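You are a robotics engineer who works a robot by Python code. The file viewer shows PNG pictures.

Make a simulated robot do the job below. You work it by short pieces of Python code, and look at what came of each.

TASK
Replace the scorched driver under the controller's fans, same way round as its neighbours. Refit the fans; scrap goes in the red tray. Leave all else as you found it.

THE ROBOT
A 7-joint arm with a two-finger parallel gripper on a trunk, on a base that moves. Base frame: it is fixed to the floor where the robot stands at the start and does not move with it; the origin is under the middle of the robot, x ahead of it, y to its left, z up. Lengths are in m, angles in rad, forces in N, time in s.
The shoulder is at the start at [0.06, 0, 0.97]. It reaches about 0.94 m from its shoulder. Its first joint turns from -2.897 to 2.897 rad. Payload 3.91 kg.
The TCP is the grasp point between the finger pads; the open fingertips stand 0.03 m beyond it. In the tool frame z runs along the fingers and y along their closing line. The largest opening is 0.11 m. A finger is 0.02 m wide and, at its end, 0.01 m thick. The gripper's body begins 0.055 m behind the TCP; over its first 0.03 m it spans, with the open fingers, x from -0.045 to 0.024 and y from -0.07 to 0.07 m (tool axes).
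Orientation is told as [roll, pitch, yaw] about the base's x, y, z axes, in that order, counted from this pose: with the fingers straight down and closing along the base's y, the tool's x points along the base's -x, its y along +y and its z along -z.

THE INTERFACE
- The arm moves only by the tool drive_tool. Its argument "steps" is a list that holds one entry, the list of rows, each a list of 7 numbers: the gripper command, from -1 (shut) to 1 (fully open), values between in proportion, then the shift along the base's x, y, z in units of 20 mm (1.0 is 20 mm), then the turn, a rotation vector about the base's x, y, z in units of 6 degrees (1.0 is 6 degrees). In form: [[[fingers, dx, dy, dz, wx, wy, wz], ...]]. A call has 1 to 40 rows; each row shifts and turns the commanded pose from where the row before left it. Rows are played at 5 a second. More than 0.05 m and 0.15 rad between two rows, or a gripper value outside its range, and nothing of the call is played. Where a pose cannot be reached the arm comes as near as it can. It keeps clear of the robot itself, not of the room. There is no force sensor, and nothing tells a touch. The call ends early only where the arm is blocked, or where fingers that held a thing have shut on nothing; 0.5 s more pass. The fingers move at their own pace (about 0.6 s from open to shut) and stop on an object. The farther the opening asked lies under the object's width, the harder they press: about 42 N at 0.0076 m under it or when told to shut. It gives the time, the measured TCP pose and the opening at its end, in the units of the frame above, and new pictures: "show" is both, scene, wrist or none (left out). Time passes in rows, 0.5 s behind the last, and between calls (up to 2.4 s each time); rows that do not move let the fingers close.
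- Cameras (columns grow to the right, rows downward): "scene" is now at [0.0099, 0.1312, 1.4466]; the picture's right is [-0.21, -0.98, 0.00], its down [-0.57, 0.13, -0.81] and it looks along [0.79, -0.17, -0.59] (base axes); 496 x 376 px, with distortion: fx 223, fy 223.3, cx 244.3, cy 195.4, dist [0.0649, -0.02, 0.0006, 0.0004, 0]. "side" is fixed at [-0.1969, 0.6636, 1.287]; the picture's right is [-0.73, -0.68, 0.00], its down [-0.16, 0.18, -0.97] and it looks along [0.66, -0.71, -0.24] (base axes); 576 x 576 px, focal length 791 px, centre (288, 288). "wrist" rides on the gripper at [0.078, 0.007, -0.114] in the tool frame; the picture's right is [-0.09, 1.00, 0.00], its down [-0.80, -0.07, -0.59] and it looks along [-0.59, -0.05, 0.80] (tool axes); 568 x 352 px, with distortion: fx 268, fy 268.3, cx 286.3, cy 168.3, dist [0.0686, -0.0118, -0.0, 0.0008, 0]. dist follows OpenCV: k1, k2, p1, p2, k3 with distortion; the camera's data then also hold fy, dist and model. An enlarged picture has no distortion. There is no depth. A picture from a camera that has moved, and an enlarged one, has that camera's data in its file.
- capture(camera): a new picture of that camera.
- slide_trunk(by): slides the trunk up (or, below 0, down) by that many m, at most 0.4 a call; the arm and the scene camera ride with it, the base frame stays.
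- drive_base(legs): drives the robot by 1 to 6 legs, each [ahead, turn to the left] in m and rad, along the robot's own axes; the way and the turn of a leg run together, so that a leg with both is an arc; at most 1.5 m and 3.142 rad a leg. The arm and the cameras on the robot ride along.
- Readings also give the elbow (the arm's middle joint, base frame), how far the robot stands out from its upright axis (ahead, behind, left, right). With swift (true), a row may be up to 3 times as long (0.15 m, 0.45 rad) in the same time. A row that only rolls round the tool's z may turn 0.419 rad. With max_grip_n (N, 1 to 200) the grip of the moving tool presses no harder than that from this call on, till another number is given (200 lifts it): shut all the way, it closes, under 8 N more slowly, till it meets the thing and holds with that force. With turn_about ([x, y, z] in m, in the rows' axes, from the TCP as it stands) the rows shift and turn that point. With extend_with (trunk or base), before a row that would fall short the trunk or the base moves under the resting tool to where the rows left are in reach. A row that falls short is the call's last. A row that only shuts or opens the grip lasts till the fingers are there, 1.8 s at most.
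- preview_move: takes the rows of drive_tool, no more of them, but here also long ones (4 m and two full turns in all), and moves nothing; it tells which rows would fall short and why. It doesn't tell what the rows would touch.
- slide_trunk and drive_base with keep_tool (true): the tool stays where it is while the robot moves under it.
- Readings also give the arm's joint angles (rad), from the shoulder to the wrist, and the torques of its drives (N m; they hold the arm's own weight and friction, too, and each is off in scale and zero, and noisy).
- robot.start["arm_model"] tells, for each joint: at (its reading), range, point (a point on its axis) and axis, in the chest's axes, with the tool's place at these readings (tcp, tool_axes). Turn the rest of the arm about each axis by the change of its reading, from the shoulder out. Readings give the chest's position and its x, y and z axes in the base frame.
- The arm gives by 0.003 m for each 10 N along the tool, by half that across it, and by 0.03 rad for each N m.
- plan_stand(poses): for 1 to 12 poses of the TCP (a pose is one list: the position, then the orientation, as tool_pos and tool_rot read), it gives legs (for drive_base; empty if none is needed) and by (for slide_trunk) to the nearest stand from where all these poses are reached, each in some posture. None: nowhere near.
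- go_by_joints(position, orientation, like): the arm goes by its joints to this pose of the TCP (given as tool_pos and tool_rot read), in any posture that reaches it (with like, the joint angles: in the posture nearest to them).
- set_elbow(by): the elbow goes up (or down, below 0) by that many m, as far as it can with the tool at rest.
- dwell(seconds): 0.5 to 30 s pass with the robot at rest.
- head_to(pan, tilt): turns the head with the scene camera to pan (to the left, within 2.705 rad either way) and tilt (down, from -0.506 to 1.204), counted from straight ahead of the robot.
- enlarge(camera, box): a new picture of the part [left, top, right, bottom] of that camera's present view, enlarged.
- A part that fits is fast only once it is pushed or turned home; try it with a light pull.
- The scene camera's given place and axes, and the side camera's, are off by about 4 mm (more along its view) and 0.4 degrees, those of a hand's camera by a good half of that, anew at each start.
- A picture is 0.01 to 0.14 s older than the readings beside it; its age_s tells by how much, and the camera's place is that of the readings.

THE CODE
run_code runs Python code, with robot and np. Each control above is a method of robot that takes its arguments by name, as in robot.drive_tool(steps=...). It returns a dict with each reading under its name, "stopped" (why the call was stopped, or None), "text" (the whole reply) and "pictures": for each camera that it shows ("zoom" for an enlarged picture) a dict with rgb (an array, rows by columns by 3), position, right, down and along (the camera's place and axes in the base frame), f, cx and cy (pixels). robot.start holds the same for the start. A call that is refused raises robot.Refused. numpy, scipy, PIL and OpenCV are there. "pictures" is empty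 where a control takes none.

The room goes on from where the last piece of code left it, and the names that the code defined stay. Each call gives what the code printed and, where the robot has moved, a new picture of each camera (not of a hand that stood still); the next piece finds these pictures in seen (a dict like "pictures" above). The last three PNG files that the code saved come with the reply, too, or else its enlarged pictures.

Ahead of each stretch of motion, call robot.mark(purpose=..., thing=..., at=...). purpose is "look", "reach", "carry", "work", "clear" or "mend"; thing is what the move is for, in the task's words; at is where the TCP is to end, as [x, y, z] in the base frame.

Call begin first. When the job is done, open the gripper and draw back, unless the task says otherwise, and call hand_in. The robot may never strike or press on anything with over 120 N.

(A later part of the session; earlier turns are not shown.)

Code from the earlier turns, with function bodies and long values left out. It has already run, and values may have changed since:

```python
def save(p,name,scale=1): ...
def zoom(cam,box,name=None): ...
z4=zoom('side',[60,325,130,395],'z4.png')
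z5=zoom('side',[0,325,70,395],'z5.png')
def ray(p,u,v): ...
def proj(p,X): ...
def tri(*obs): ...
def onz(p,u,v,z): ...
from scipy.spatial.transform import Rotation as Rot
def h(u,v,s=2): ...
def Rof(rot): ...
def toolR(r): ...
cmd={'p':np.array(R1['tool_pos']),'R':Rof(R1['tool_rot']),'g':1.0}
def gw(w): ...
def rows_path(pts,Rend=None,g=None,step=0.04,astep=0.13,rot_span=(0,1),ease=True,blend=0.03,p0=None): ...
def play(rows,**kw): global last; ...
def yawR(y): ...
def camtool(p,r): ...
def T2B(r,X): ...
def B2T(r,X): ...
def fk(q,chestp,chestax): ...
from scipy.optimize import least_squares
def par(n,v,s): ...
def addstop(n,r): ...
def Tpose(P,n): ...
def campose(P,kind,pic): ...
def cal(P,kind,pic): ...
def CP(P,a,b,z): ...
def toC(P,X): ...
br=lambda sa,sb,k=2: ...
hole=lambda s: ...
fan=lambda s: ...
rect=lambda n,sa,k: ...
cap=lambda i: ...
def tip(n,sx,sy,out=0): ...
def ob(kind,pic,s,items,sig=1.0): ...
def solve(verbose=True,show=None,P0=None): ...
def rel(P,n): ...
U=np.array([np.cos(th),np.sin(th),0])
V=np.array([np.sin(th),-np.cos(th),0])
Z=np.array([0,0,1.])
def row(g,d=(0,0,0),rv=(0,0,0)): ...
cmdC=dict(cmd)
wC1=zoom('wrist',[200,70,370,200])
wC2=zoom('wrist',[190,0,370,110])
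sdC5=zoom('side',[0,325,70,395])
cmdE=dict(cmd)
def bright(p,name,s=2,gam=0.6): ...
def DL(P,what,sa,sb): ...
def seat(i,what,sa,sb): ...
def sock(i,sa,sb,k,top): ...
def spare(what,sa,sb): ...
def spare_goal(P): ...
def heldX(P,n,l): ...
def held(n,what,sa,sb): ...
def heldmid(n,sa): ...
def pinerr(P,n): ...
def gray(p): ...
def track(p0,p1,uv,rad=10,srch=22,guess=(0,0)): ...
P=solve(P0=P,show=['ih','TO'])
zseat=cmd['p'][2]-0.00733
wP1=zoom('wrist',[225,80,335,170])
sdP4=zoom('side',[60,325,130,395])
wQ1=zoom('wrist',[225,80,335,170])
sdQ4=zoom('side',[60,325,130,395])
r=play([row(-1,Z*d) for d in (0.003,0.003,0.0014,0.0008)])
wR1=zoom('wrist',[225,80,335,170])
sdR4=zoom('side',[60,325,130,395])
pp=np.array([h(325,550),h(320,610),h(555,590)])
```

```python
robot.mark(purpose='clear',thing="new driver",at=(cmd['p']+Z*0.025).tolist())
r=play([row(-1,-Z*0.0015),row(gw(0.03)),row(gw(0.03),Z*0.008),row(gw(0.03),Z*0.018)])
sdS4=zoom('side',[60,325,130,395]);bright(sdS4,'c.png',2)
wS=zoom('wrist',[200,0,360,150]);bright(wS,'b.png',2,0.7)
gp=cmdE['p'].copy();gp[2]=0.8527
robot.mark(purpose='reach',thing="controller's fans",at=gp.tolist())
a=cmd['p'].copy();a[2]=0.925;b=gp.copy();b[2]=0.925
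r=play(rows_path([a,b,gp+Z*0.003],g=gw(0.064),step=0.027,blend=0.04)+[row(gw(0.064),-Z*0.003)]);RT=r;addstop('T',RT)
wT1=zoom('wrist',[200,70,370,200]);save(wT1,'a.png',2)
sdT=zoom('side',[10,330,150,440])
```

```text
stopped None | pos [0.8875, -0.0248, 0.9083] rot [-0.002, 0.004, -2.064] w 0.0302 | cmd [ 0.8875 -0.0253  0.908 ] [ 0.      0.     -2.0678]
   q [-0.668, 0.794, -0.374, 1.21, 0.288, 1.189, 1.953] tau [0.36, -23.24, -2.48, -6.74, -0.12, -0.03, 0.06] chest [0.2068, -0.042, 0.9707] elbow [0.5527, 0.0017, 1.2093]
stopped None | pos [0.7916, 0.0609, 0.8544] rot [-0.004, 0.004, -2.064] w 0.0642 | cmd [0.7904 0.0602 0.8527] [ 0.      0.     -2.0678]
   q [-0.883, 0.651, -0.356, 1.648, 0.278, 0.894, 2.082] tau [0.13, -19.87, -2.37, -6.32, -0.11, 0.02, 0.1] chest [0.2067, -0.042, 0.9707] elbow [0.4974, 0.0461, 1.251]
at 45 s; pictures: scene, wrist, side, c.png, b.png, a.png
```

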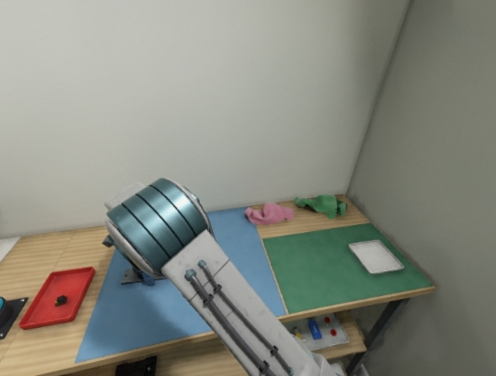

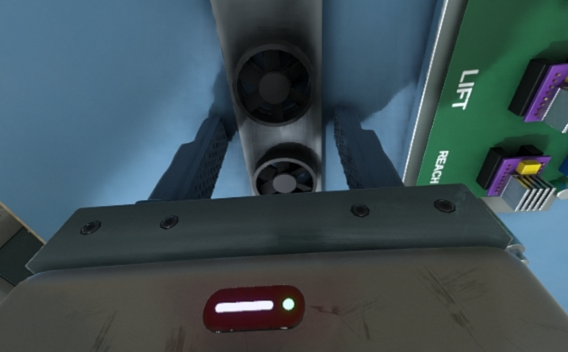

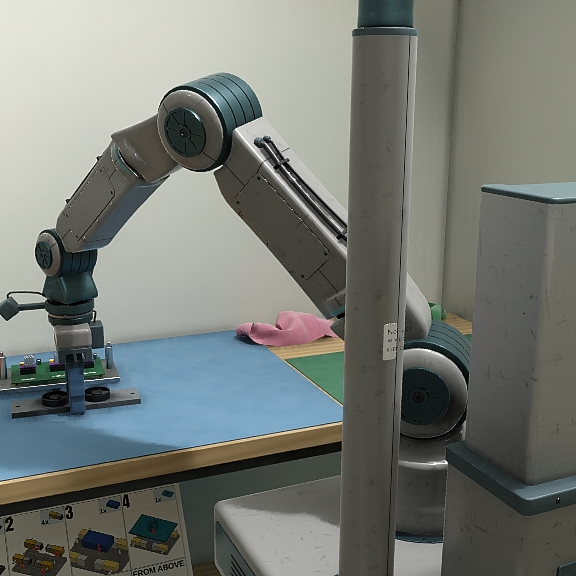

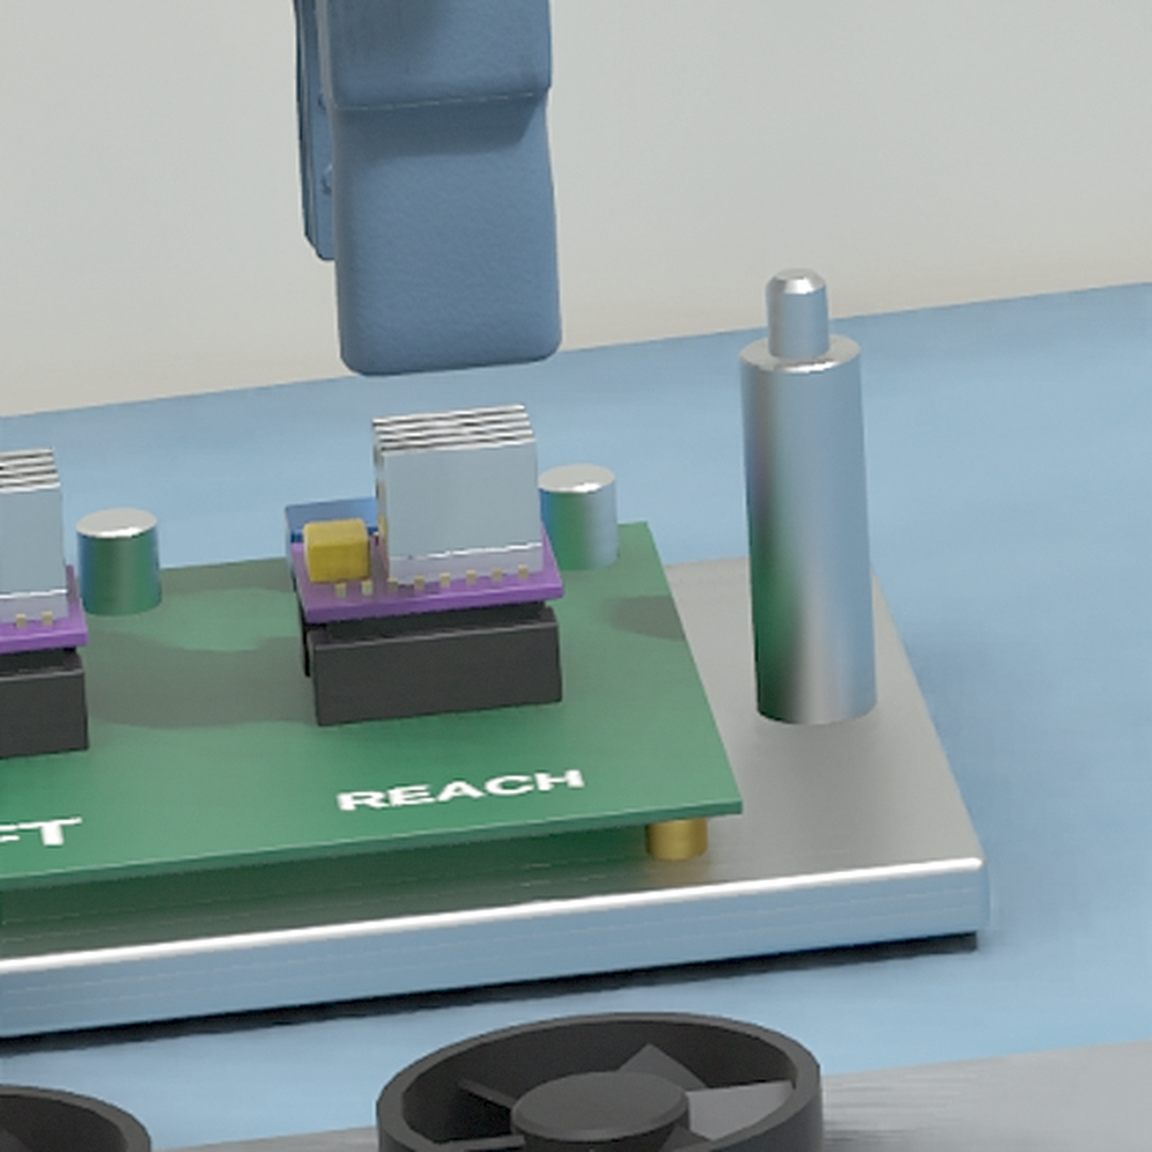

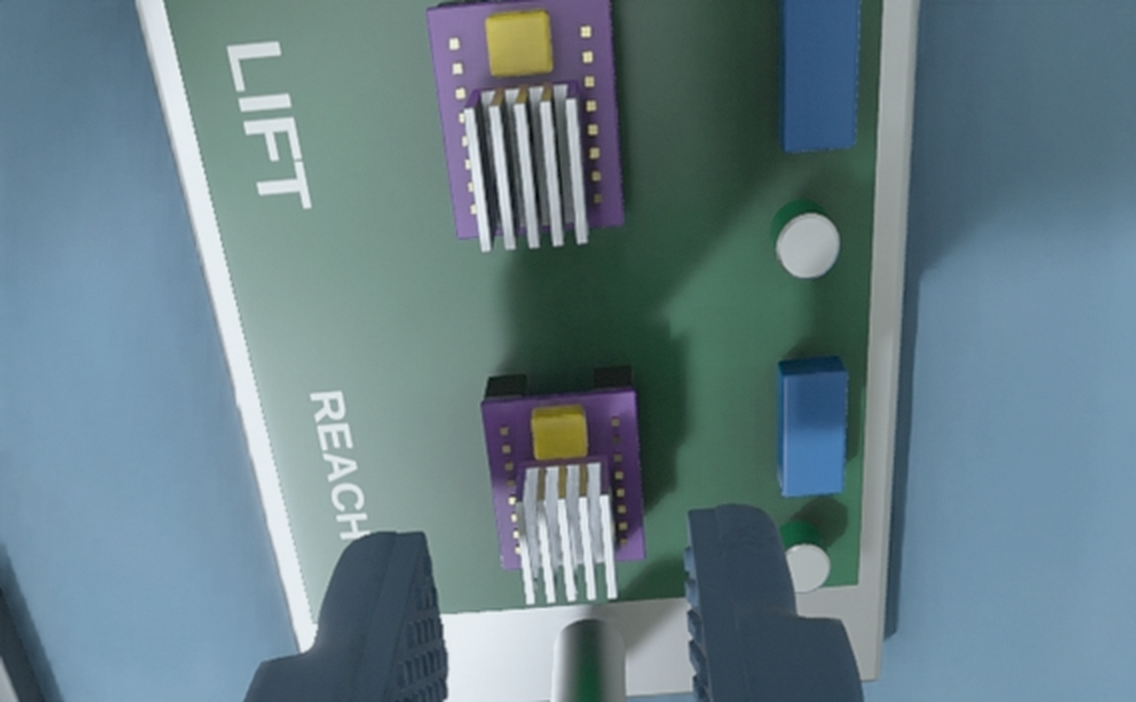

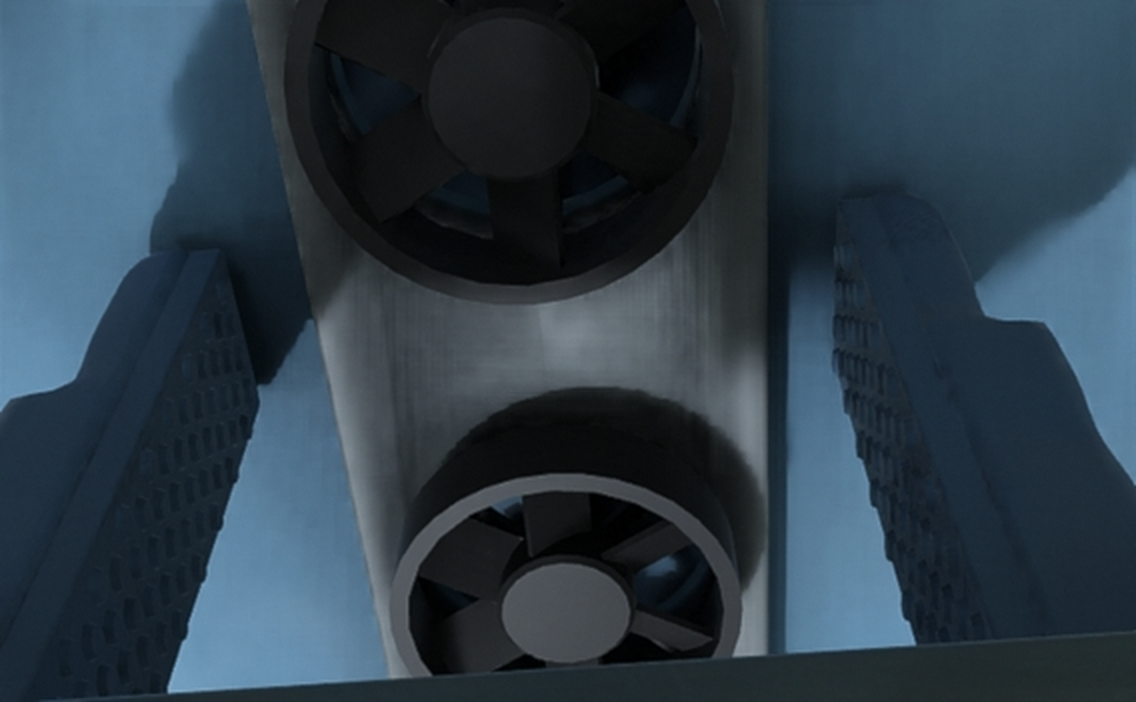

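```python
ob('wC',wC1,2,[(fan(1),500,88),(fan(-1),558,611),(rect('pcb',-1,1),308,636)])
P=solve(P0=P,show=['TC']);rel(P,'C')
pC,RC_=Tpose(P,'C');camC=cal(P,'wC',wC1)
hubs=np.array([fan(1)(P),fan(-1)(P)]);base_uv=proj(camC,hubs)
def hubshift(uv):
    duv=(np.array(uv)-[[500,88],[558,611]])/2
    s=least_squares(lambda d:(proj(camC,hubs+(d[0]*U+d[1]*V+d[2]*Z)*1e-3)-base_uv-duv).ravel(),np.zeros(3));return s.x*1e-3,s.fun
d,f_=hubshift([[509,98],[566,612]]);print(d,f_)
assert np.linalg.norm(d)<0.004
dd=d[0]*U+d[1]*V+max(d[2],-0.0012)*Z
r=play([row(gw(0.054),dd,(0.003,0,0)),row(-1)],max_grip_n=30);RU=r;addstop('U',RU)
wU1=zoom('wrist',[200,70,370,200]);save(wU1,'a.png',2)
sdU=zoom('side',[10,330,150,440]);save(sdU,'b.png',2)
```

```text
TC [-0.0002 -0.0002 -0.0001  0.0001 -0.0001  0.0001] +- [0.0003 0.0003 0.0004 0.001  0.001  0.001 ]
[('side', 0.57), ('side', 0.96), ('sc0', 0.78), ('scene', 0.37), ('wA', 0.24), ('wA', 0.27), ('wA', 0.35), ('side', 0.6), ('side', 0.31), ('side', 0.15), ('sc0', 0.31), ('wB', 0.28), ('wB', 0.31), ('side', 0.51), ('wE', 0.34), ('wE', 0.36), ('side', 0.68), ('side', 0.49), ('wF', 0.43), ('wF', 0.12), ('side', 0.42), ('wF', 0.3), ('side', 0.81), ('scene', 0.78), ('w0', 1.0), ('wG', 0.39), ('wG', 0.3), ('wK', 0.29), ('wL', 0.34), ('wN', 0.29), ('wN', 0.28), ('side', 0.3), ('wO', 0.36), ('wO', 0.37), ('side', 0.38), ('wC', 0.36)]
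C tcp in C [-0.0003  0.0001  0.9008] tip in C [-0.0002  0.0001  0.8708] rpy [ 0.0003  0.0047 -2.0631] yaw err 0.0027085962450259515
[-0.0015  0.0007 -0.0016] [ 0.4055 -0.0449 -0.5142  0.0569]
stopped None | pos [0.79, 0.0588, 0.8524] rot [-0.004, 0.002, -2.064] w 0.0472 | cmd [0.7902 0.0586 0.8515] [-0.0014  0.0026 -2.0678]
   q [-0.88, 0.653, -0.356, 1.651, 0.279, 0.89, 2.077] tau [0.6, -19.88, -1.83, -6.3, -0.01, -0.1, 0.07] chest [0.2068, -0.042, 0.9707] elbow [0.4949, 0.0425, 1.2496]
at 47 s; pictures: scene, wrist, side, a.png, b.png
```

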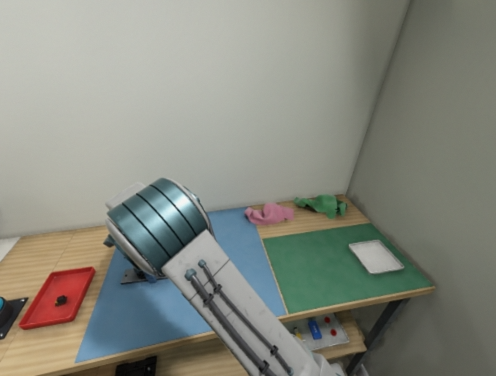

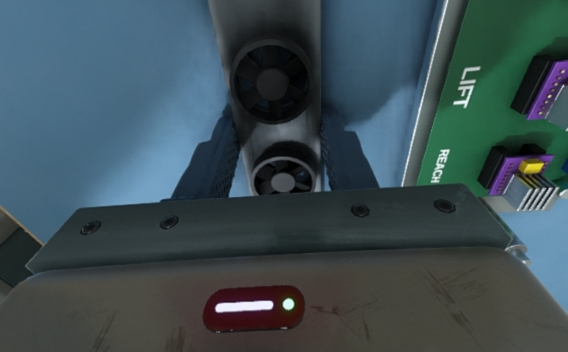

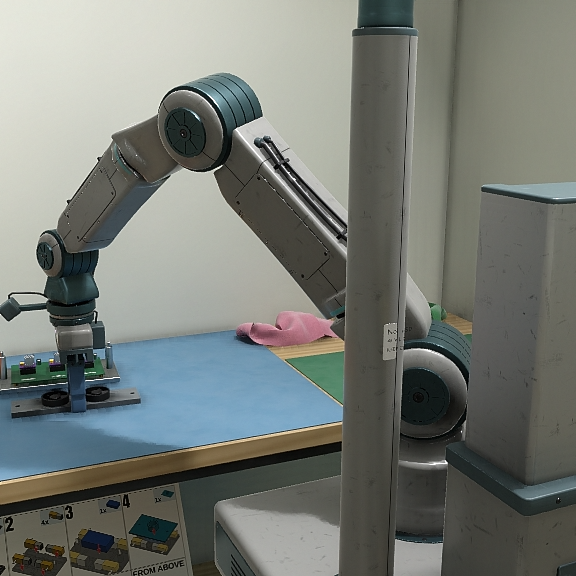

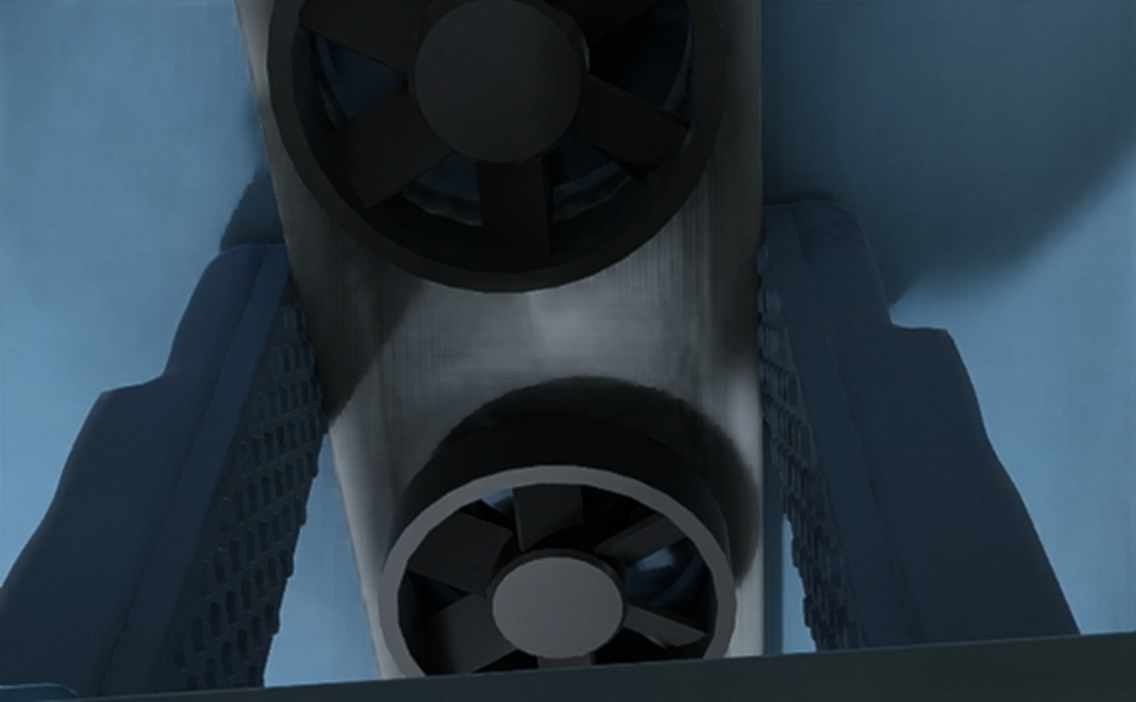

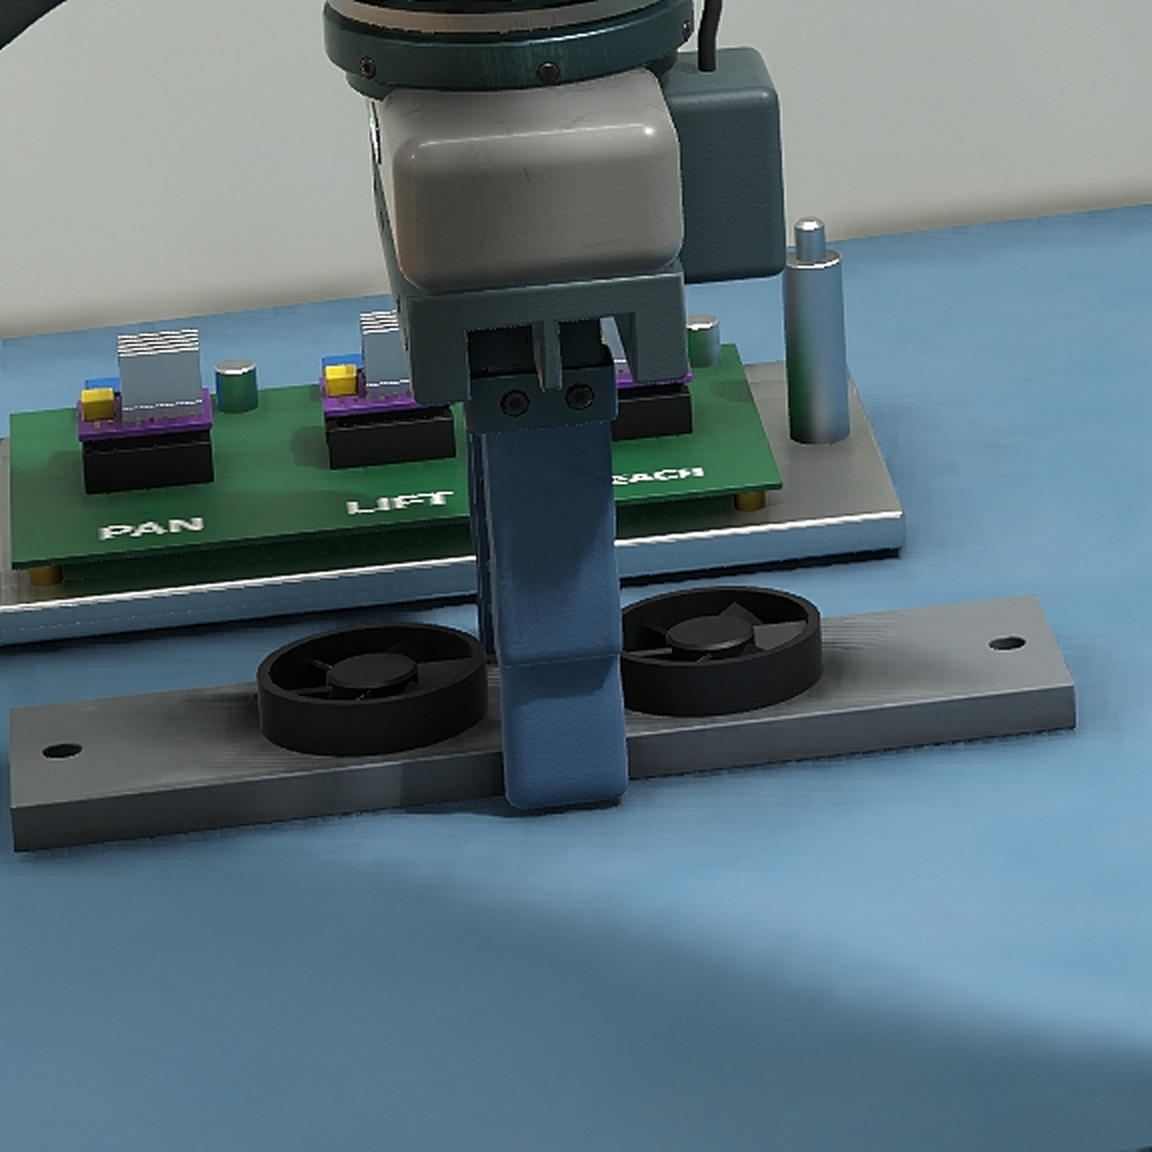

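```python
dh,f_=hubshift([[497,80],[557,608]]);print(dh,f_)
hv=cmdC['p']-(dh[0]+0.0005)*U+0.0004*V+Z*0.0103
a=cmd['p'].copy();a[2]=0.928;b=hv.copy();b[2]=0.928
robot.mark(purpose='carry',thing="controller's fans",at=(hv-Z*0.011).tolist())
r=play(rows_path([a,b,hv+Z*0.003],step=0.028,blend=0.04)+[row(-1,-Z*0.003)]);RV=r;addstop('V',RV)
wV1=zoom('wrist',[200,70,370,200]);bright(wV1,'a.png',2,0.7)
wV2=zoom('wrist',[190,0,370,110]);bright(wV2,'b.png',2,0.7)
sdV4=zoom('side',[60,325,130,395]);save(sdV4,'c.png',2);sdV5=zoom('side',[0,325,70,395]);scV=zoom('scene',[115,215,190,270])
```

```text
[ 0.001  -0.0001  0.0006] [ 0.2347 -0.027  -0.2992  0.0344]
stopped None | pos [0.9106, 0.0183, 0.9129] rot [-0.004, 0.002, -2.064] w 0.0472 | cmd [0.9096 0.0171 0.9118] [-0.0014  0.0026 -2.0678]
   q [-0.698, 0.873, -0.358, 1.042, 0.288, 1.272, 2.039] tau [0.86, -24.34, -2.34, -7.5, -0.11, 0.1, 0.14] chest [0.2068, -0.042, 0.9707] elbow [0.5674, 0.0157, 1.1843]
at 49 s; pictures: scene, wrist, side, a.png, b.png, c.png
```

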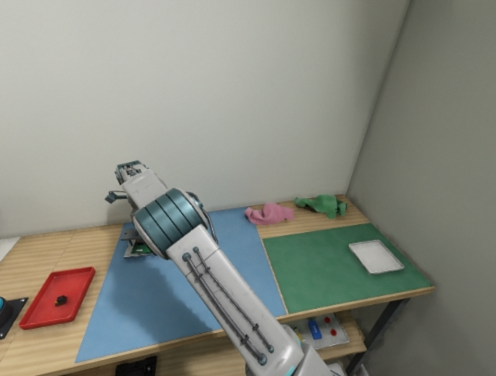

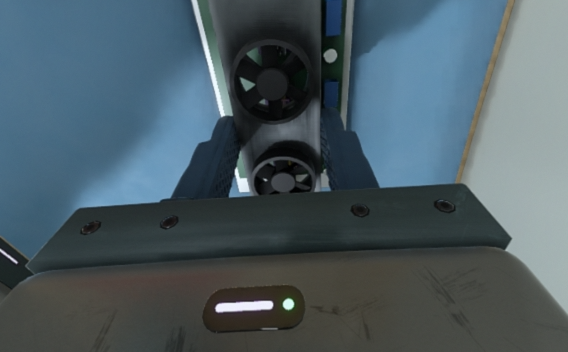

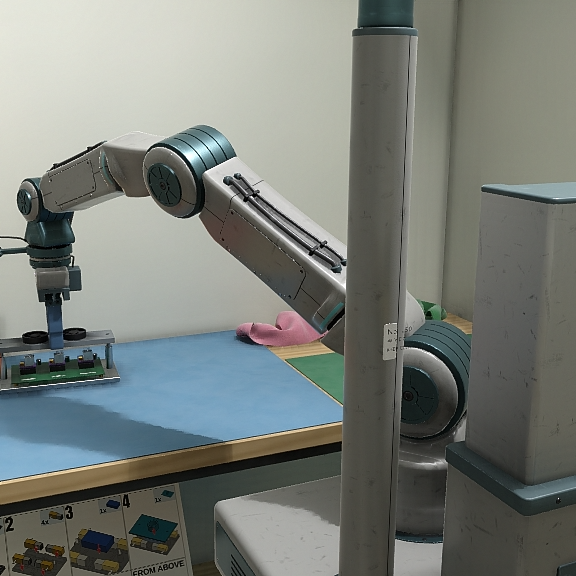

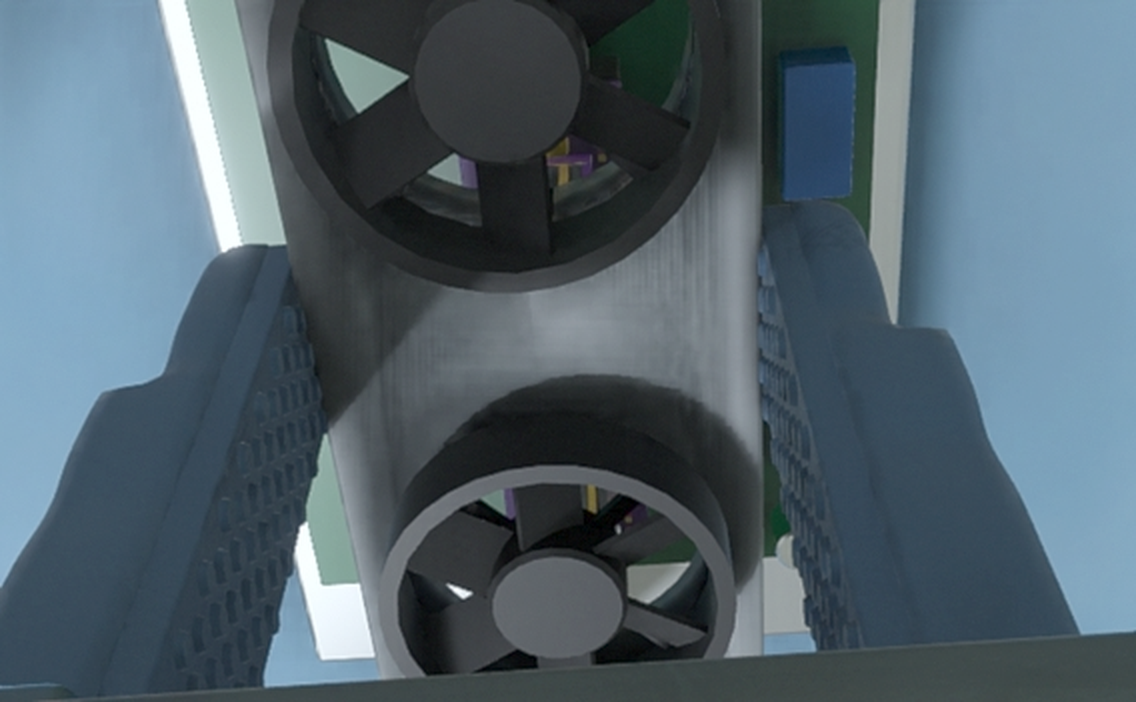

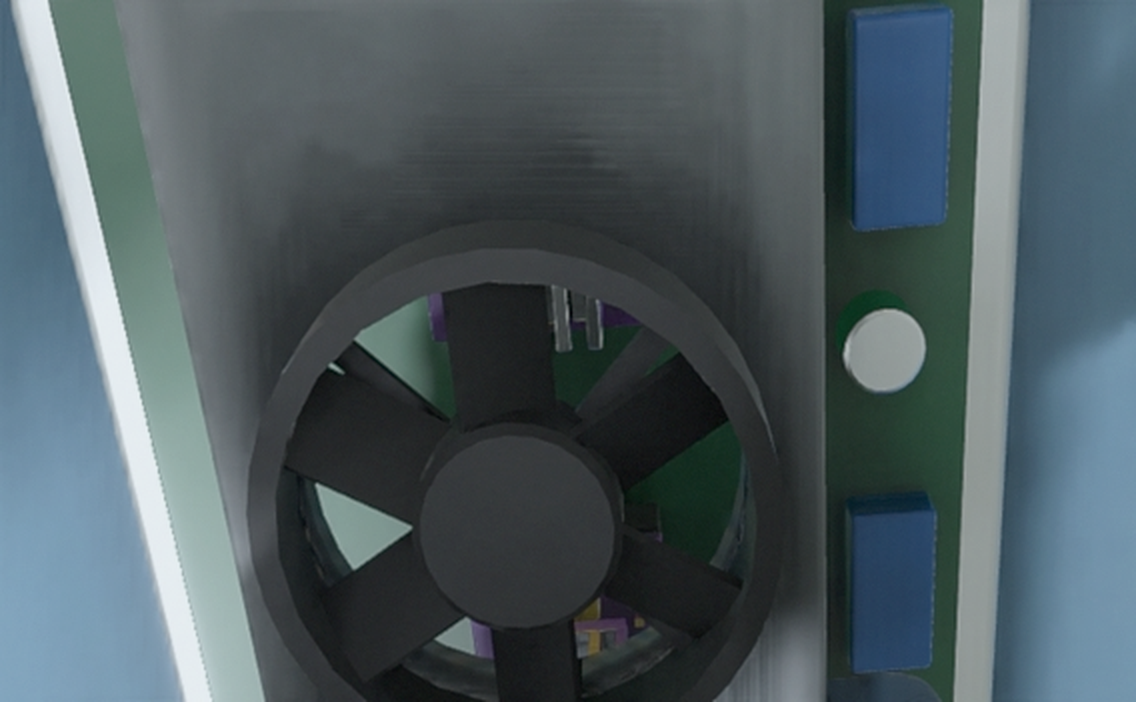

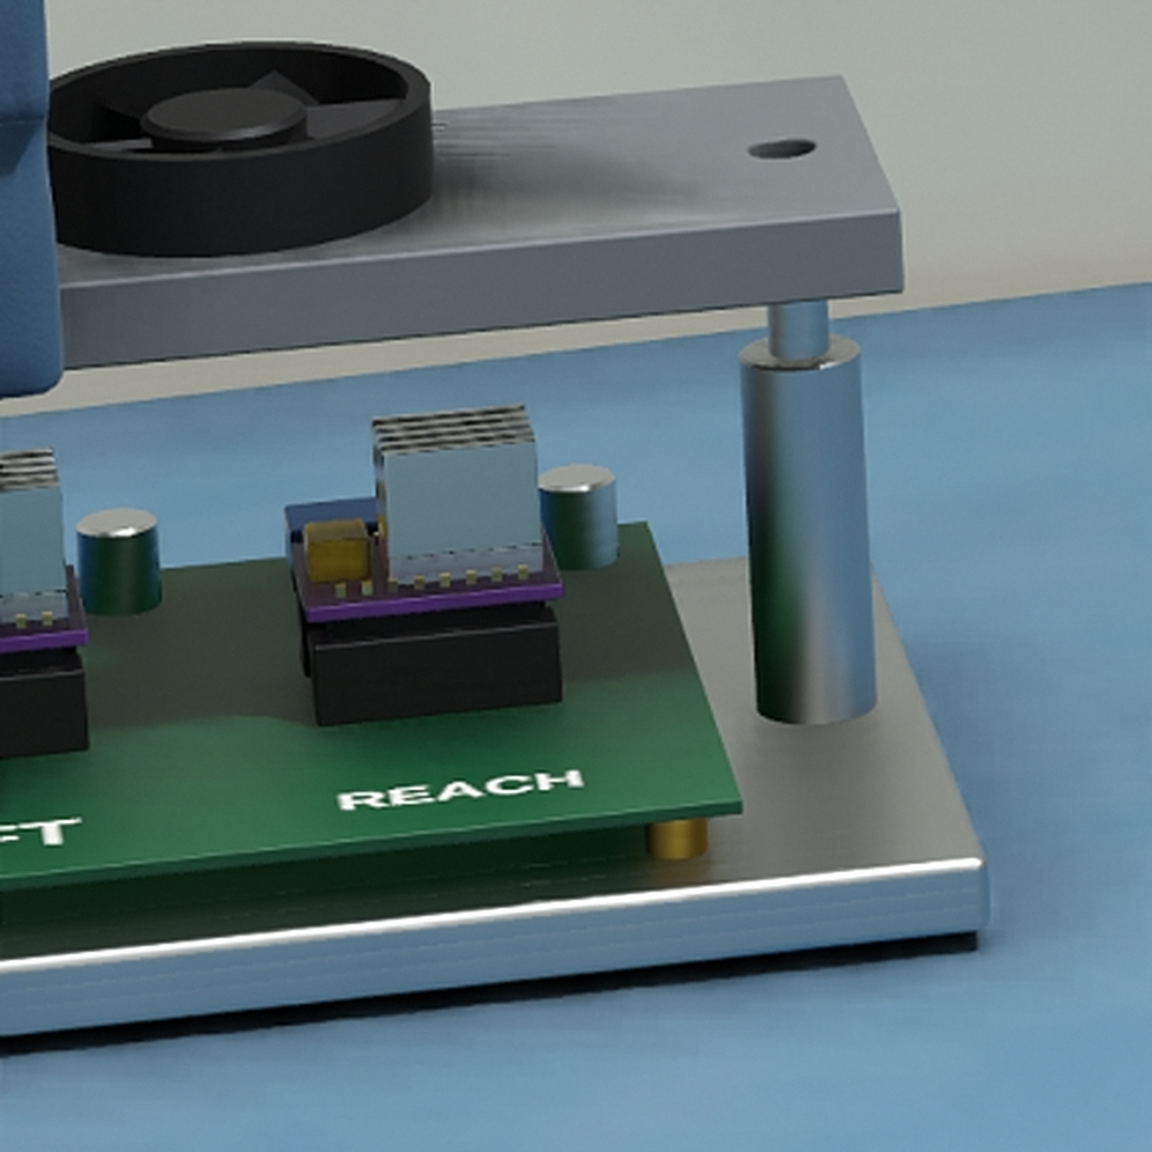

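```python
bright(wC2,'a.png',2,0.7);save(sdV5,'b.png',2);save(sdC5,'c.png',2)
```

```text
at 49 s; pictures: a.png, b.png, c.png
```

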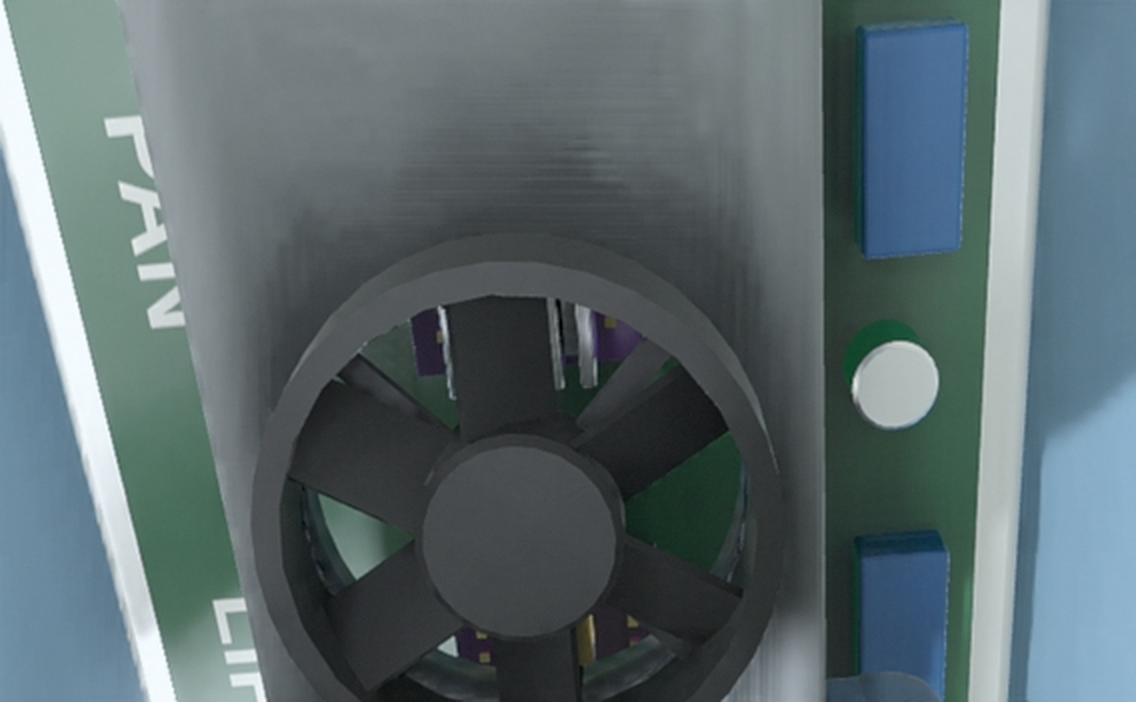

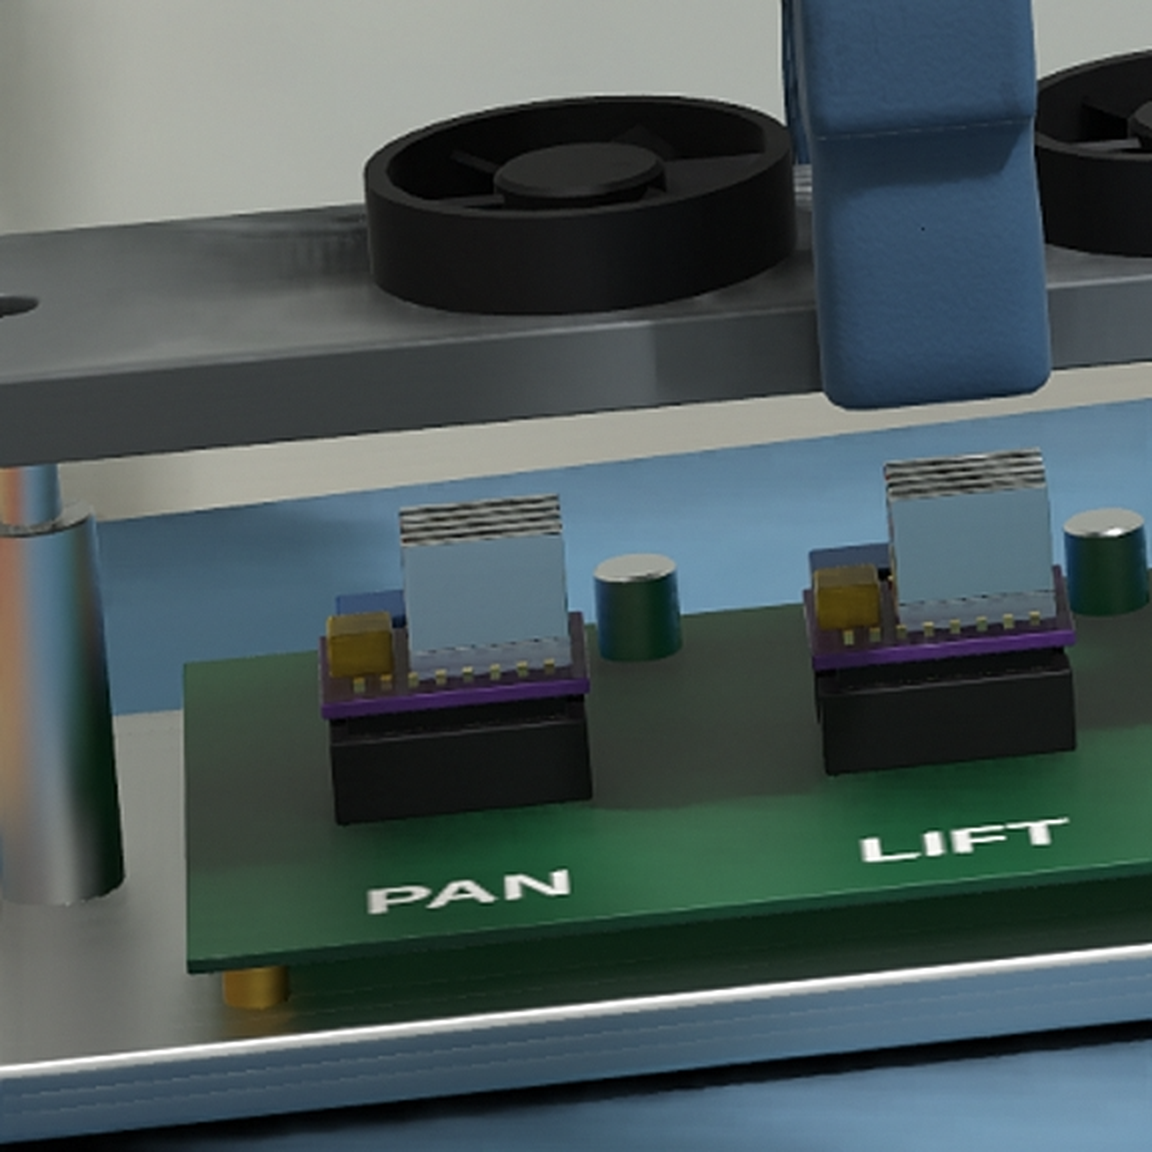

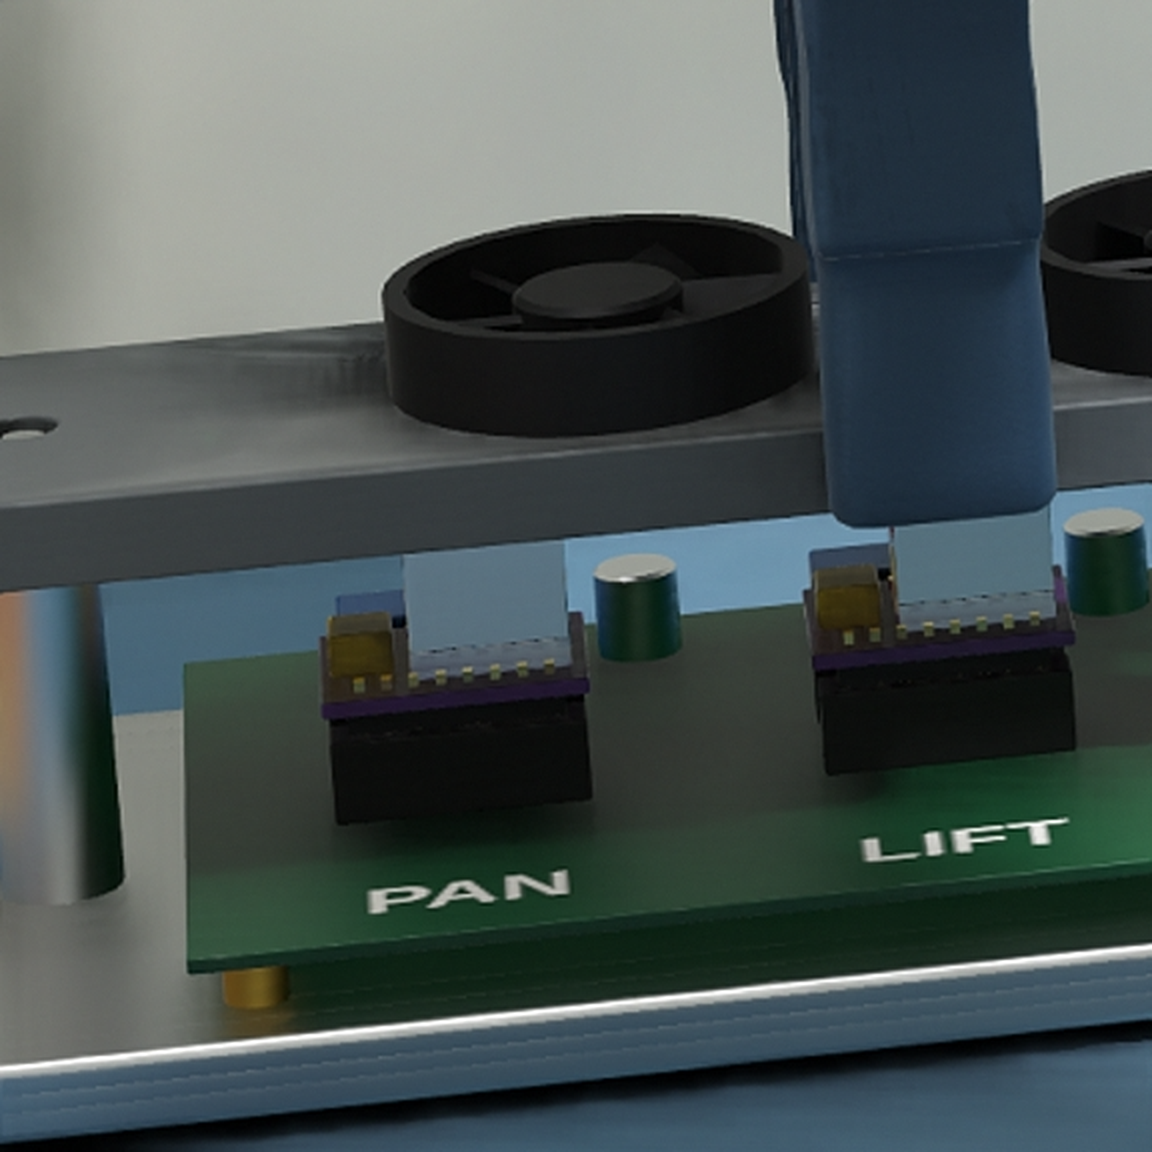

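```python
par('bv',[0,0,0.012,0,0,0],[.003,.003,.003,.005,.005,.01])
par('blue',[0.046,0.038,0.0445,0.009],[.01,.01,.01,.01])
def bV(f):
    def g_(P):
        c=CP(P,0,0,P['br'][3]);d=P['bv'];return c+Rot.from_rotvec(d[3]*U+d[4]*V+d[5]*Z).apply(f(P)-c)+d[0]*U+d[1]*V+d[2]*Z
    return g_
ob('wC',wC2,2,[(fan(1),519,541),(cap(1),895,385)])
ob('wV',wV2,2,[(bV(fan(1)),517,531),(cap(1),884.5,350),(seat(1,'hs',-1,1),604,348)])
ob('wV',wV1,2,[(bV(fan(1)),497,80),(bV(fan(-1)),557,608),(rect('pcb',-1,1),323,586)])
ob('side',sdV4,2,[(bV(br(-1,-1)),900,212),(bV(br(-1,1)),841,74),(bV(br(-1,-1,3)),904,291),(bV(hole(-1)),782,149),(bV(fan(-1)),224,114)])
ob('side',sdV5,2,[(bV(fan(1)),579,171),(bV(hole(1)),2,306)])
ob('side',sdC5,2,[(fan(1),597,290),(hole(1),20,428)])
P=solve(P0=P,show=['bv','TV']);rel(P,'V')
for s in(1,-1): print(s,(toC(P,bV(hole(s))(P))-toC(P,hole(s)(P)))*1000)
```

```text
TV [-0.0005  0.0002 -0.0003  0.0002 -0.0001  0.0002] +- [0.0002 0.0002 0.0004 0.001  0.001  0.0009]
bv [ 0.0008 -0.0005  0.0126 -0.0028 -0.0004 -0.0005] +- [0.0001 0.0002 0.0001 0.004  0.0016 0.0032]
[('side', 0.58), ('side', 0.96), ('sc0', 0.82), ('scene', 0.39), ('wA', 0.26), ('wA', 0.26), ('wA', 0.36), ('side', 0.65), ('side', 0.31), ('side', 0.15), ('sc0', 0.31), ('wB', 0.28), ('wB', 0.31), ('side', 0.5), ('wE', 0.34), ('wE', 0.36), ('side', 0.68), ('side', 0.49), ('wF', 0.43), ('wF', 0.12), ('side', 0.43), ('wF', 0.3), ('side', 0.81), ('scene', 0.78), ('w0', 1.0), ('wG', 0.4), ('wG', 0.3), ('wK', 0.28), ('wL', 0.34), ('wN', 0.29), ('wN', 0.28), ('side', 0.3), ('wO', 0.37), ('wO', 0.36), ('side', 0.38), ('wC', 0.29), ('wC', 0.11), ('wV', 0.4), ('wV', 0.4), ('side', 0.32), ('side', 0.6), ('side', 0.32)]
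V tcp in C [-0.0003 -0.0004  0.913 ] tip in C [-0.0003 -0.0005  0.883 ] rpy [-0.0034  0.0021 -2.0634] yaw err 0.002517174343710682
1 [ 0.8368 -0.46   12.5475]
-1 [ 0.8368 -0.5398 12.6206]
at 49 s; pictures: none, as the robot has not moved
```

```python
d=-P['bv'][0]*U-P['bv'][1]*V
zb=cmd['p'][2]-P['bv'][2]
robot.mark(purpose='carry',thing="controller's fans",at=(cmd['p']+d-Z*0.0126).tolist())
r=play([row(-1,d*0.8-Z*0.002),row(-1,d*0.2-Z*0.0015)]+[row(-1,-Z*x) for x in (0.0015,0.002,0.0022,0.0022,0.0017)]);RW=r
wW1=zoom('wrist',[200,70,370,200]);bright(wW1,'a.png',2,0.7)
sdW4=zoom('side',[60,325,130,395]);save(sdW4,'b.png',2);sdW5=zoom('side',[0,325,70,395]);save(sdW5,'c.png',2)
p4=np.array([h(914,332),h(855,189),h(917,408),h(440,200)]);p5=np.array([h(40,428),h(390,295),h(600,290)])
print(track(z4,sdW4,p4)[0]-p4,track(z5,sdW5,p5,rad=16)[0]-p5,cmd['p'][2]-zb)
```

```text
stopped None | pos [0.9113, 0.0177, 0.9009] rot [-0.004, 0.004, -2.064] w 0.0472 | cmd [0.9096 0.0162 0.8987] [-0.0014  0.0026 -2.0678]
   q [-0.698, 0.881, -0.356, 1.063, 0.29, 1.244, 2.033] tau [0.28, -23.39, -1.88, -7.24, -0.04, 0.34, 0.14] chest [0.2067, -0.0421, 0.9707] elbow [0.566, 0.0134, 1.183]
[[ 0.2702 -0.1667]
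 [ 0.2744 -0.2078]
 [-0.1218 -0.1468]
 [ 0.3347 -0.2652]] [[ 0.0041 -0.2096]
 [ 0.3725  0.0026]
 [-3.9138  0.0754]] -0.0005158995946248357
at 51 s; pictures: scene, wrist, side, a.png, b.png, c.png
```

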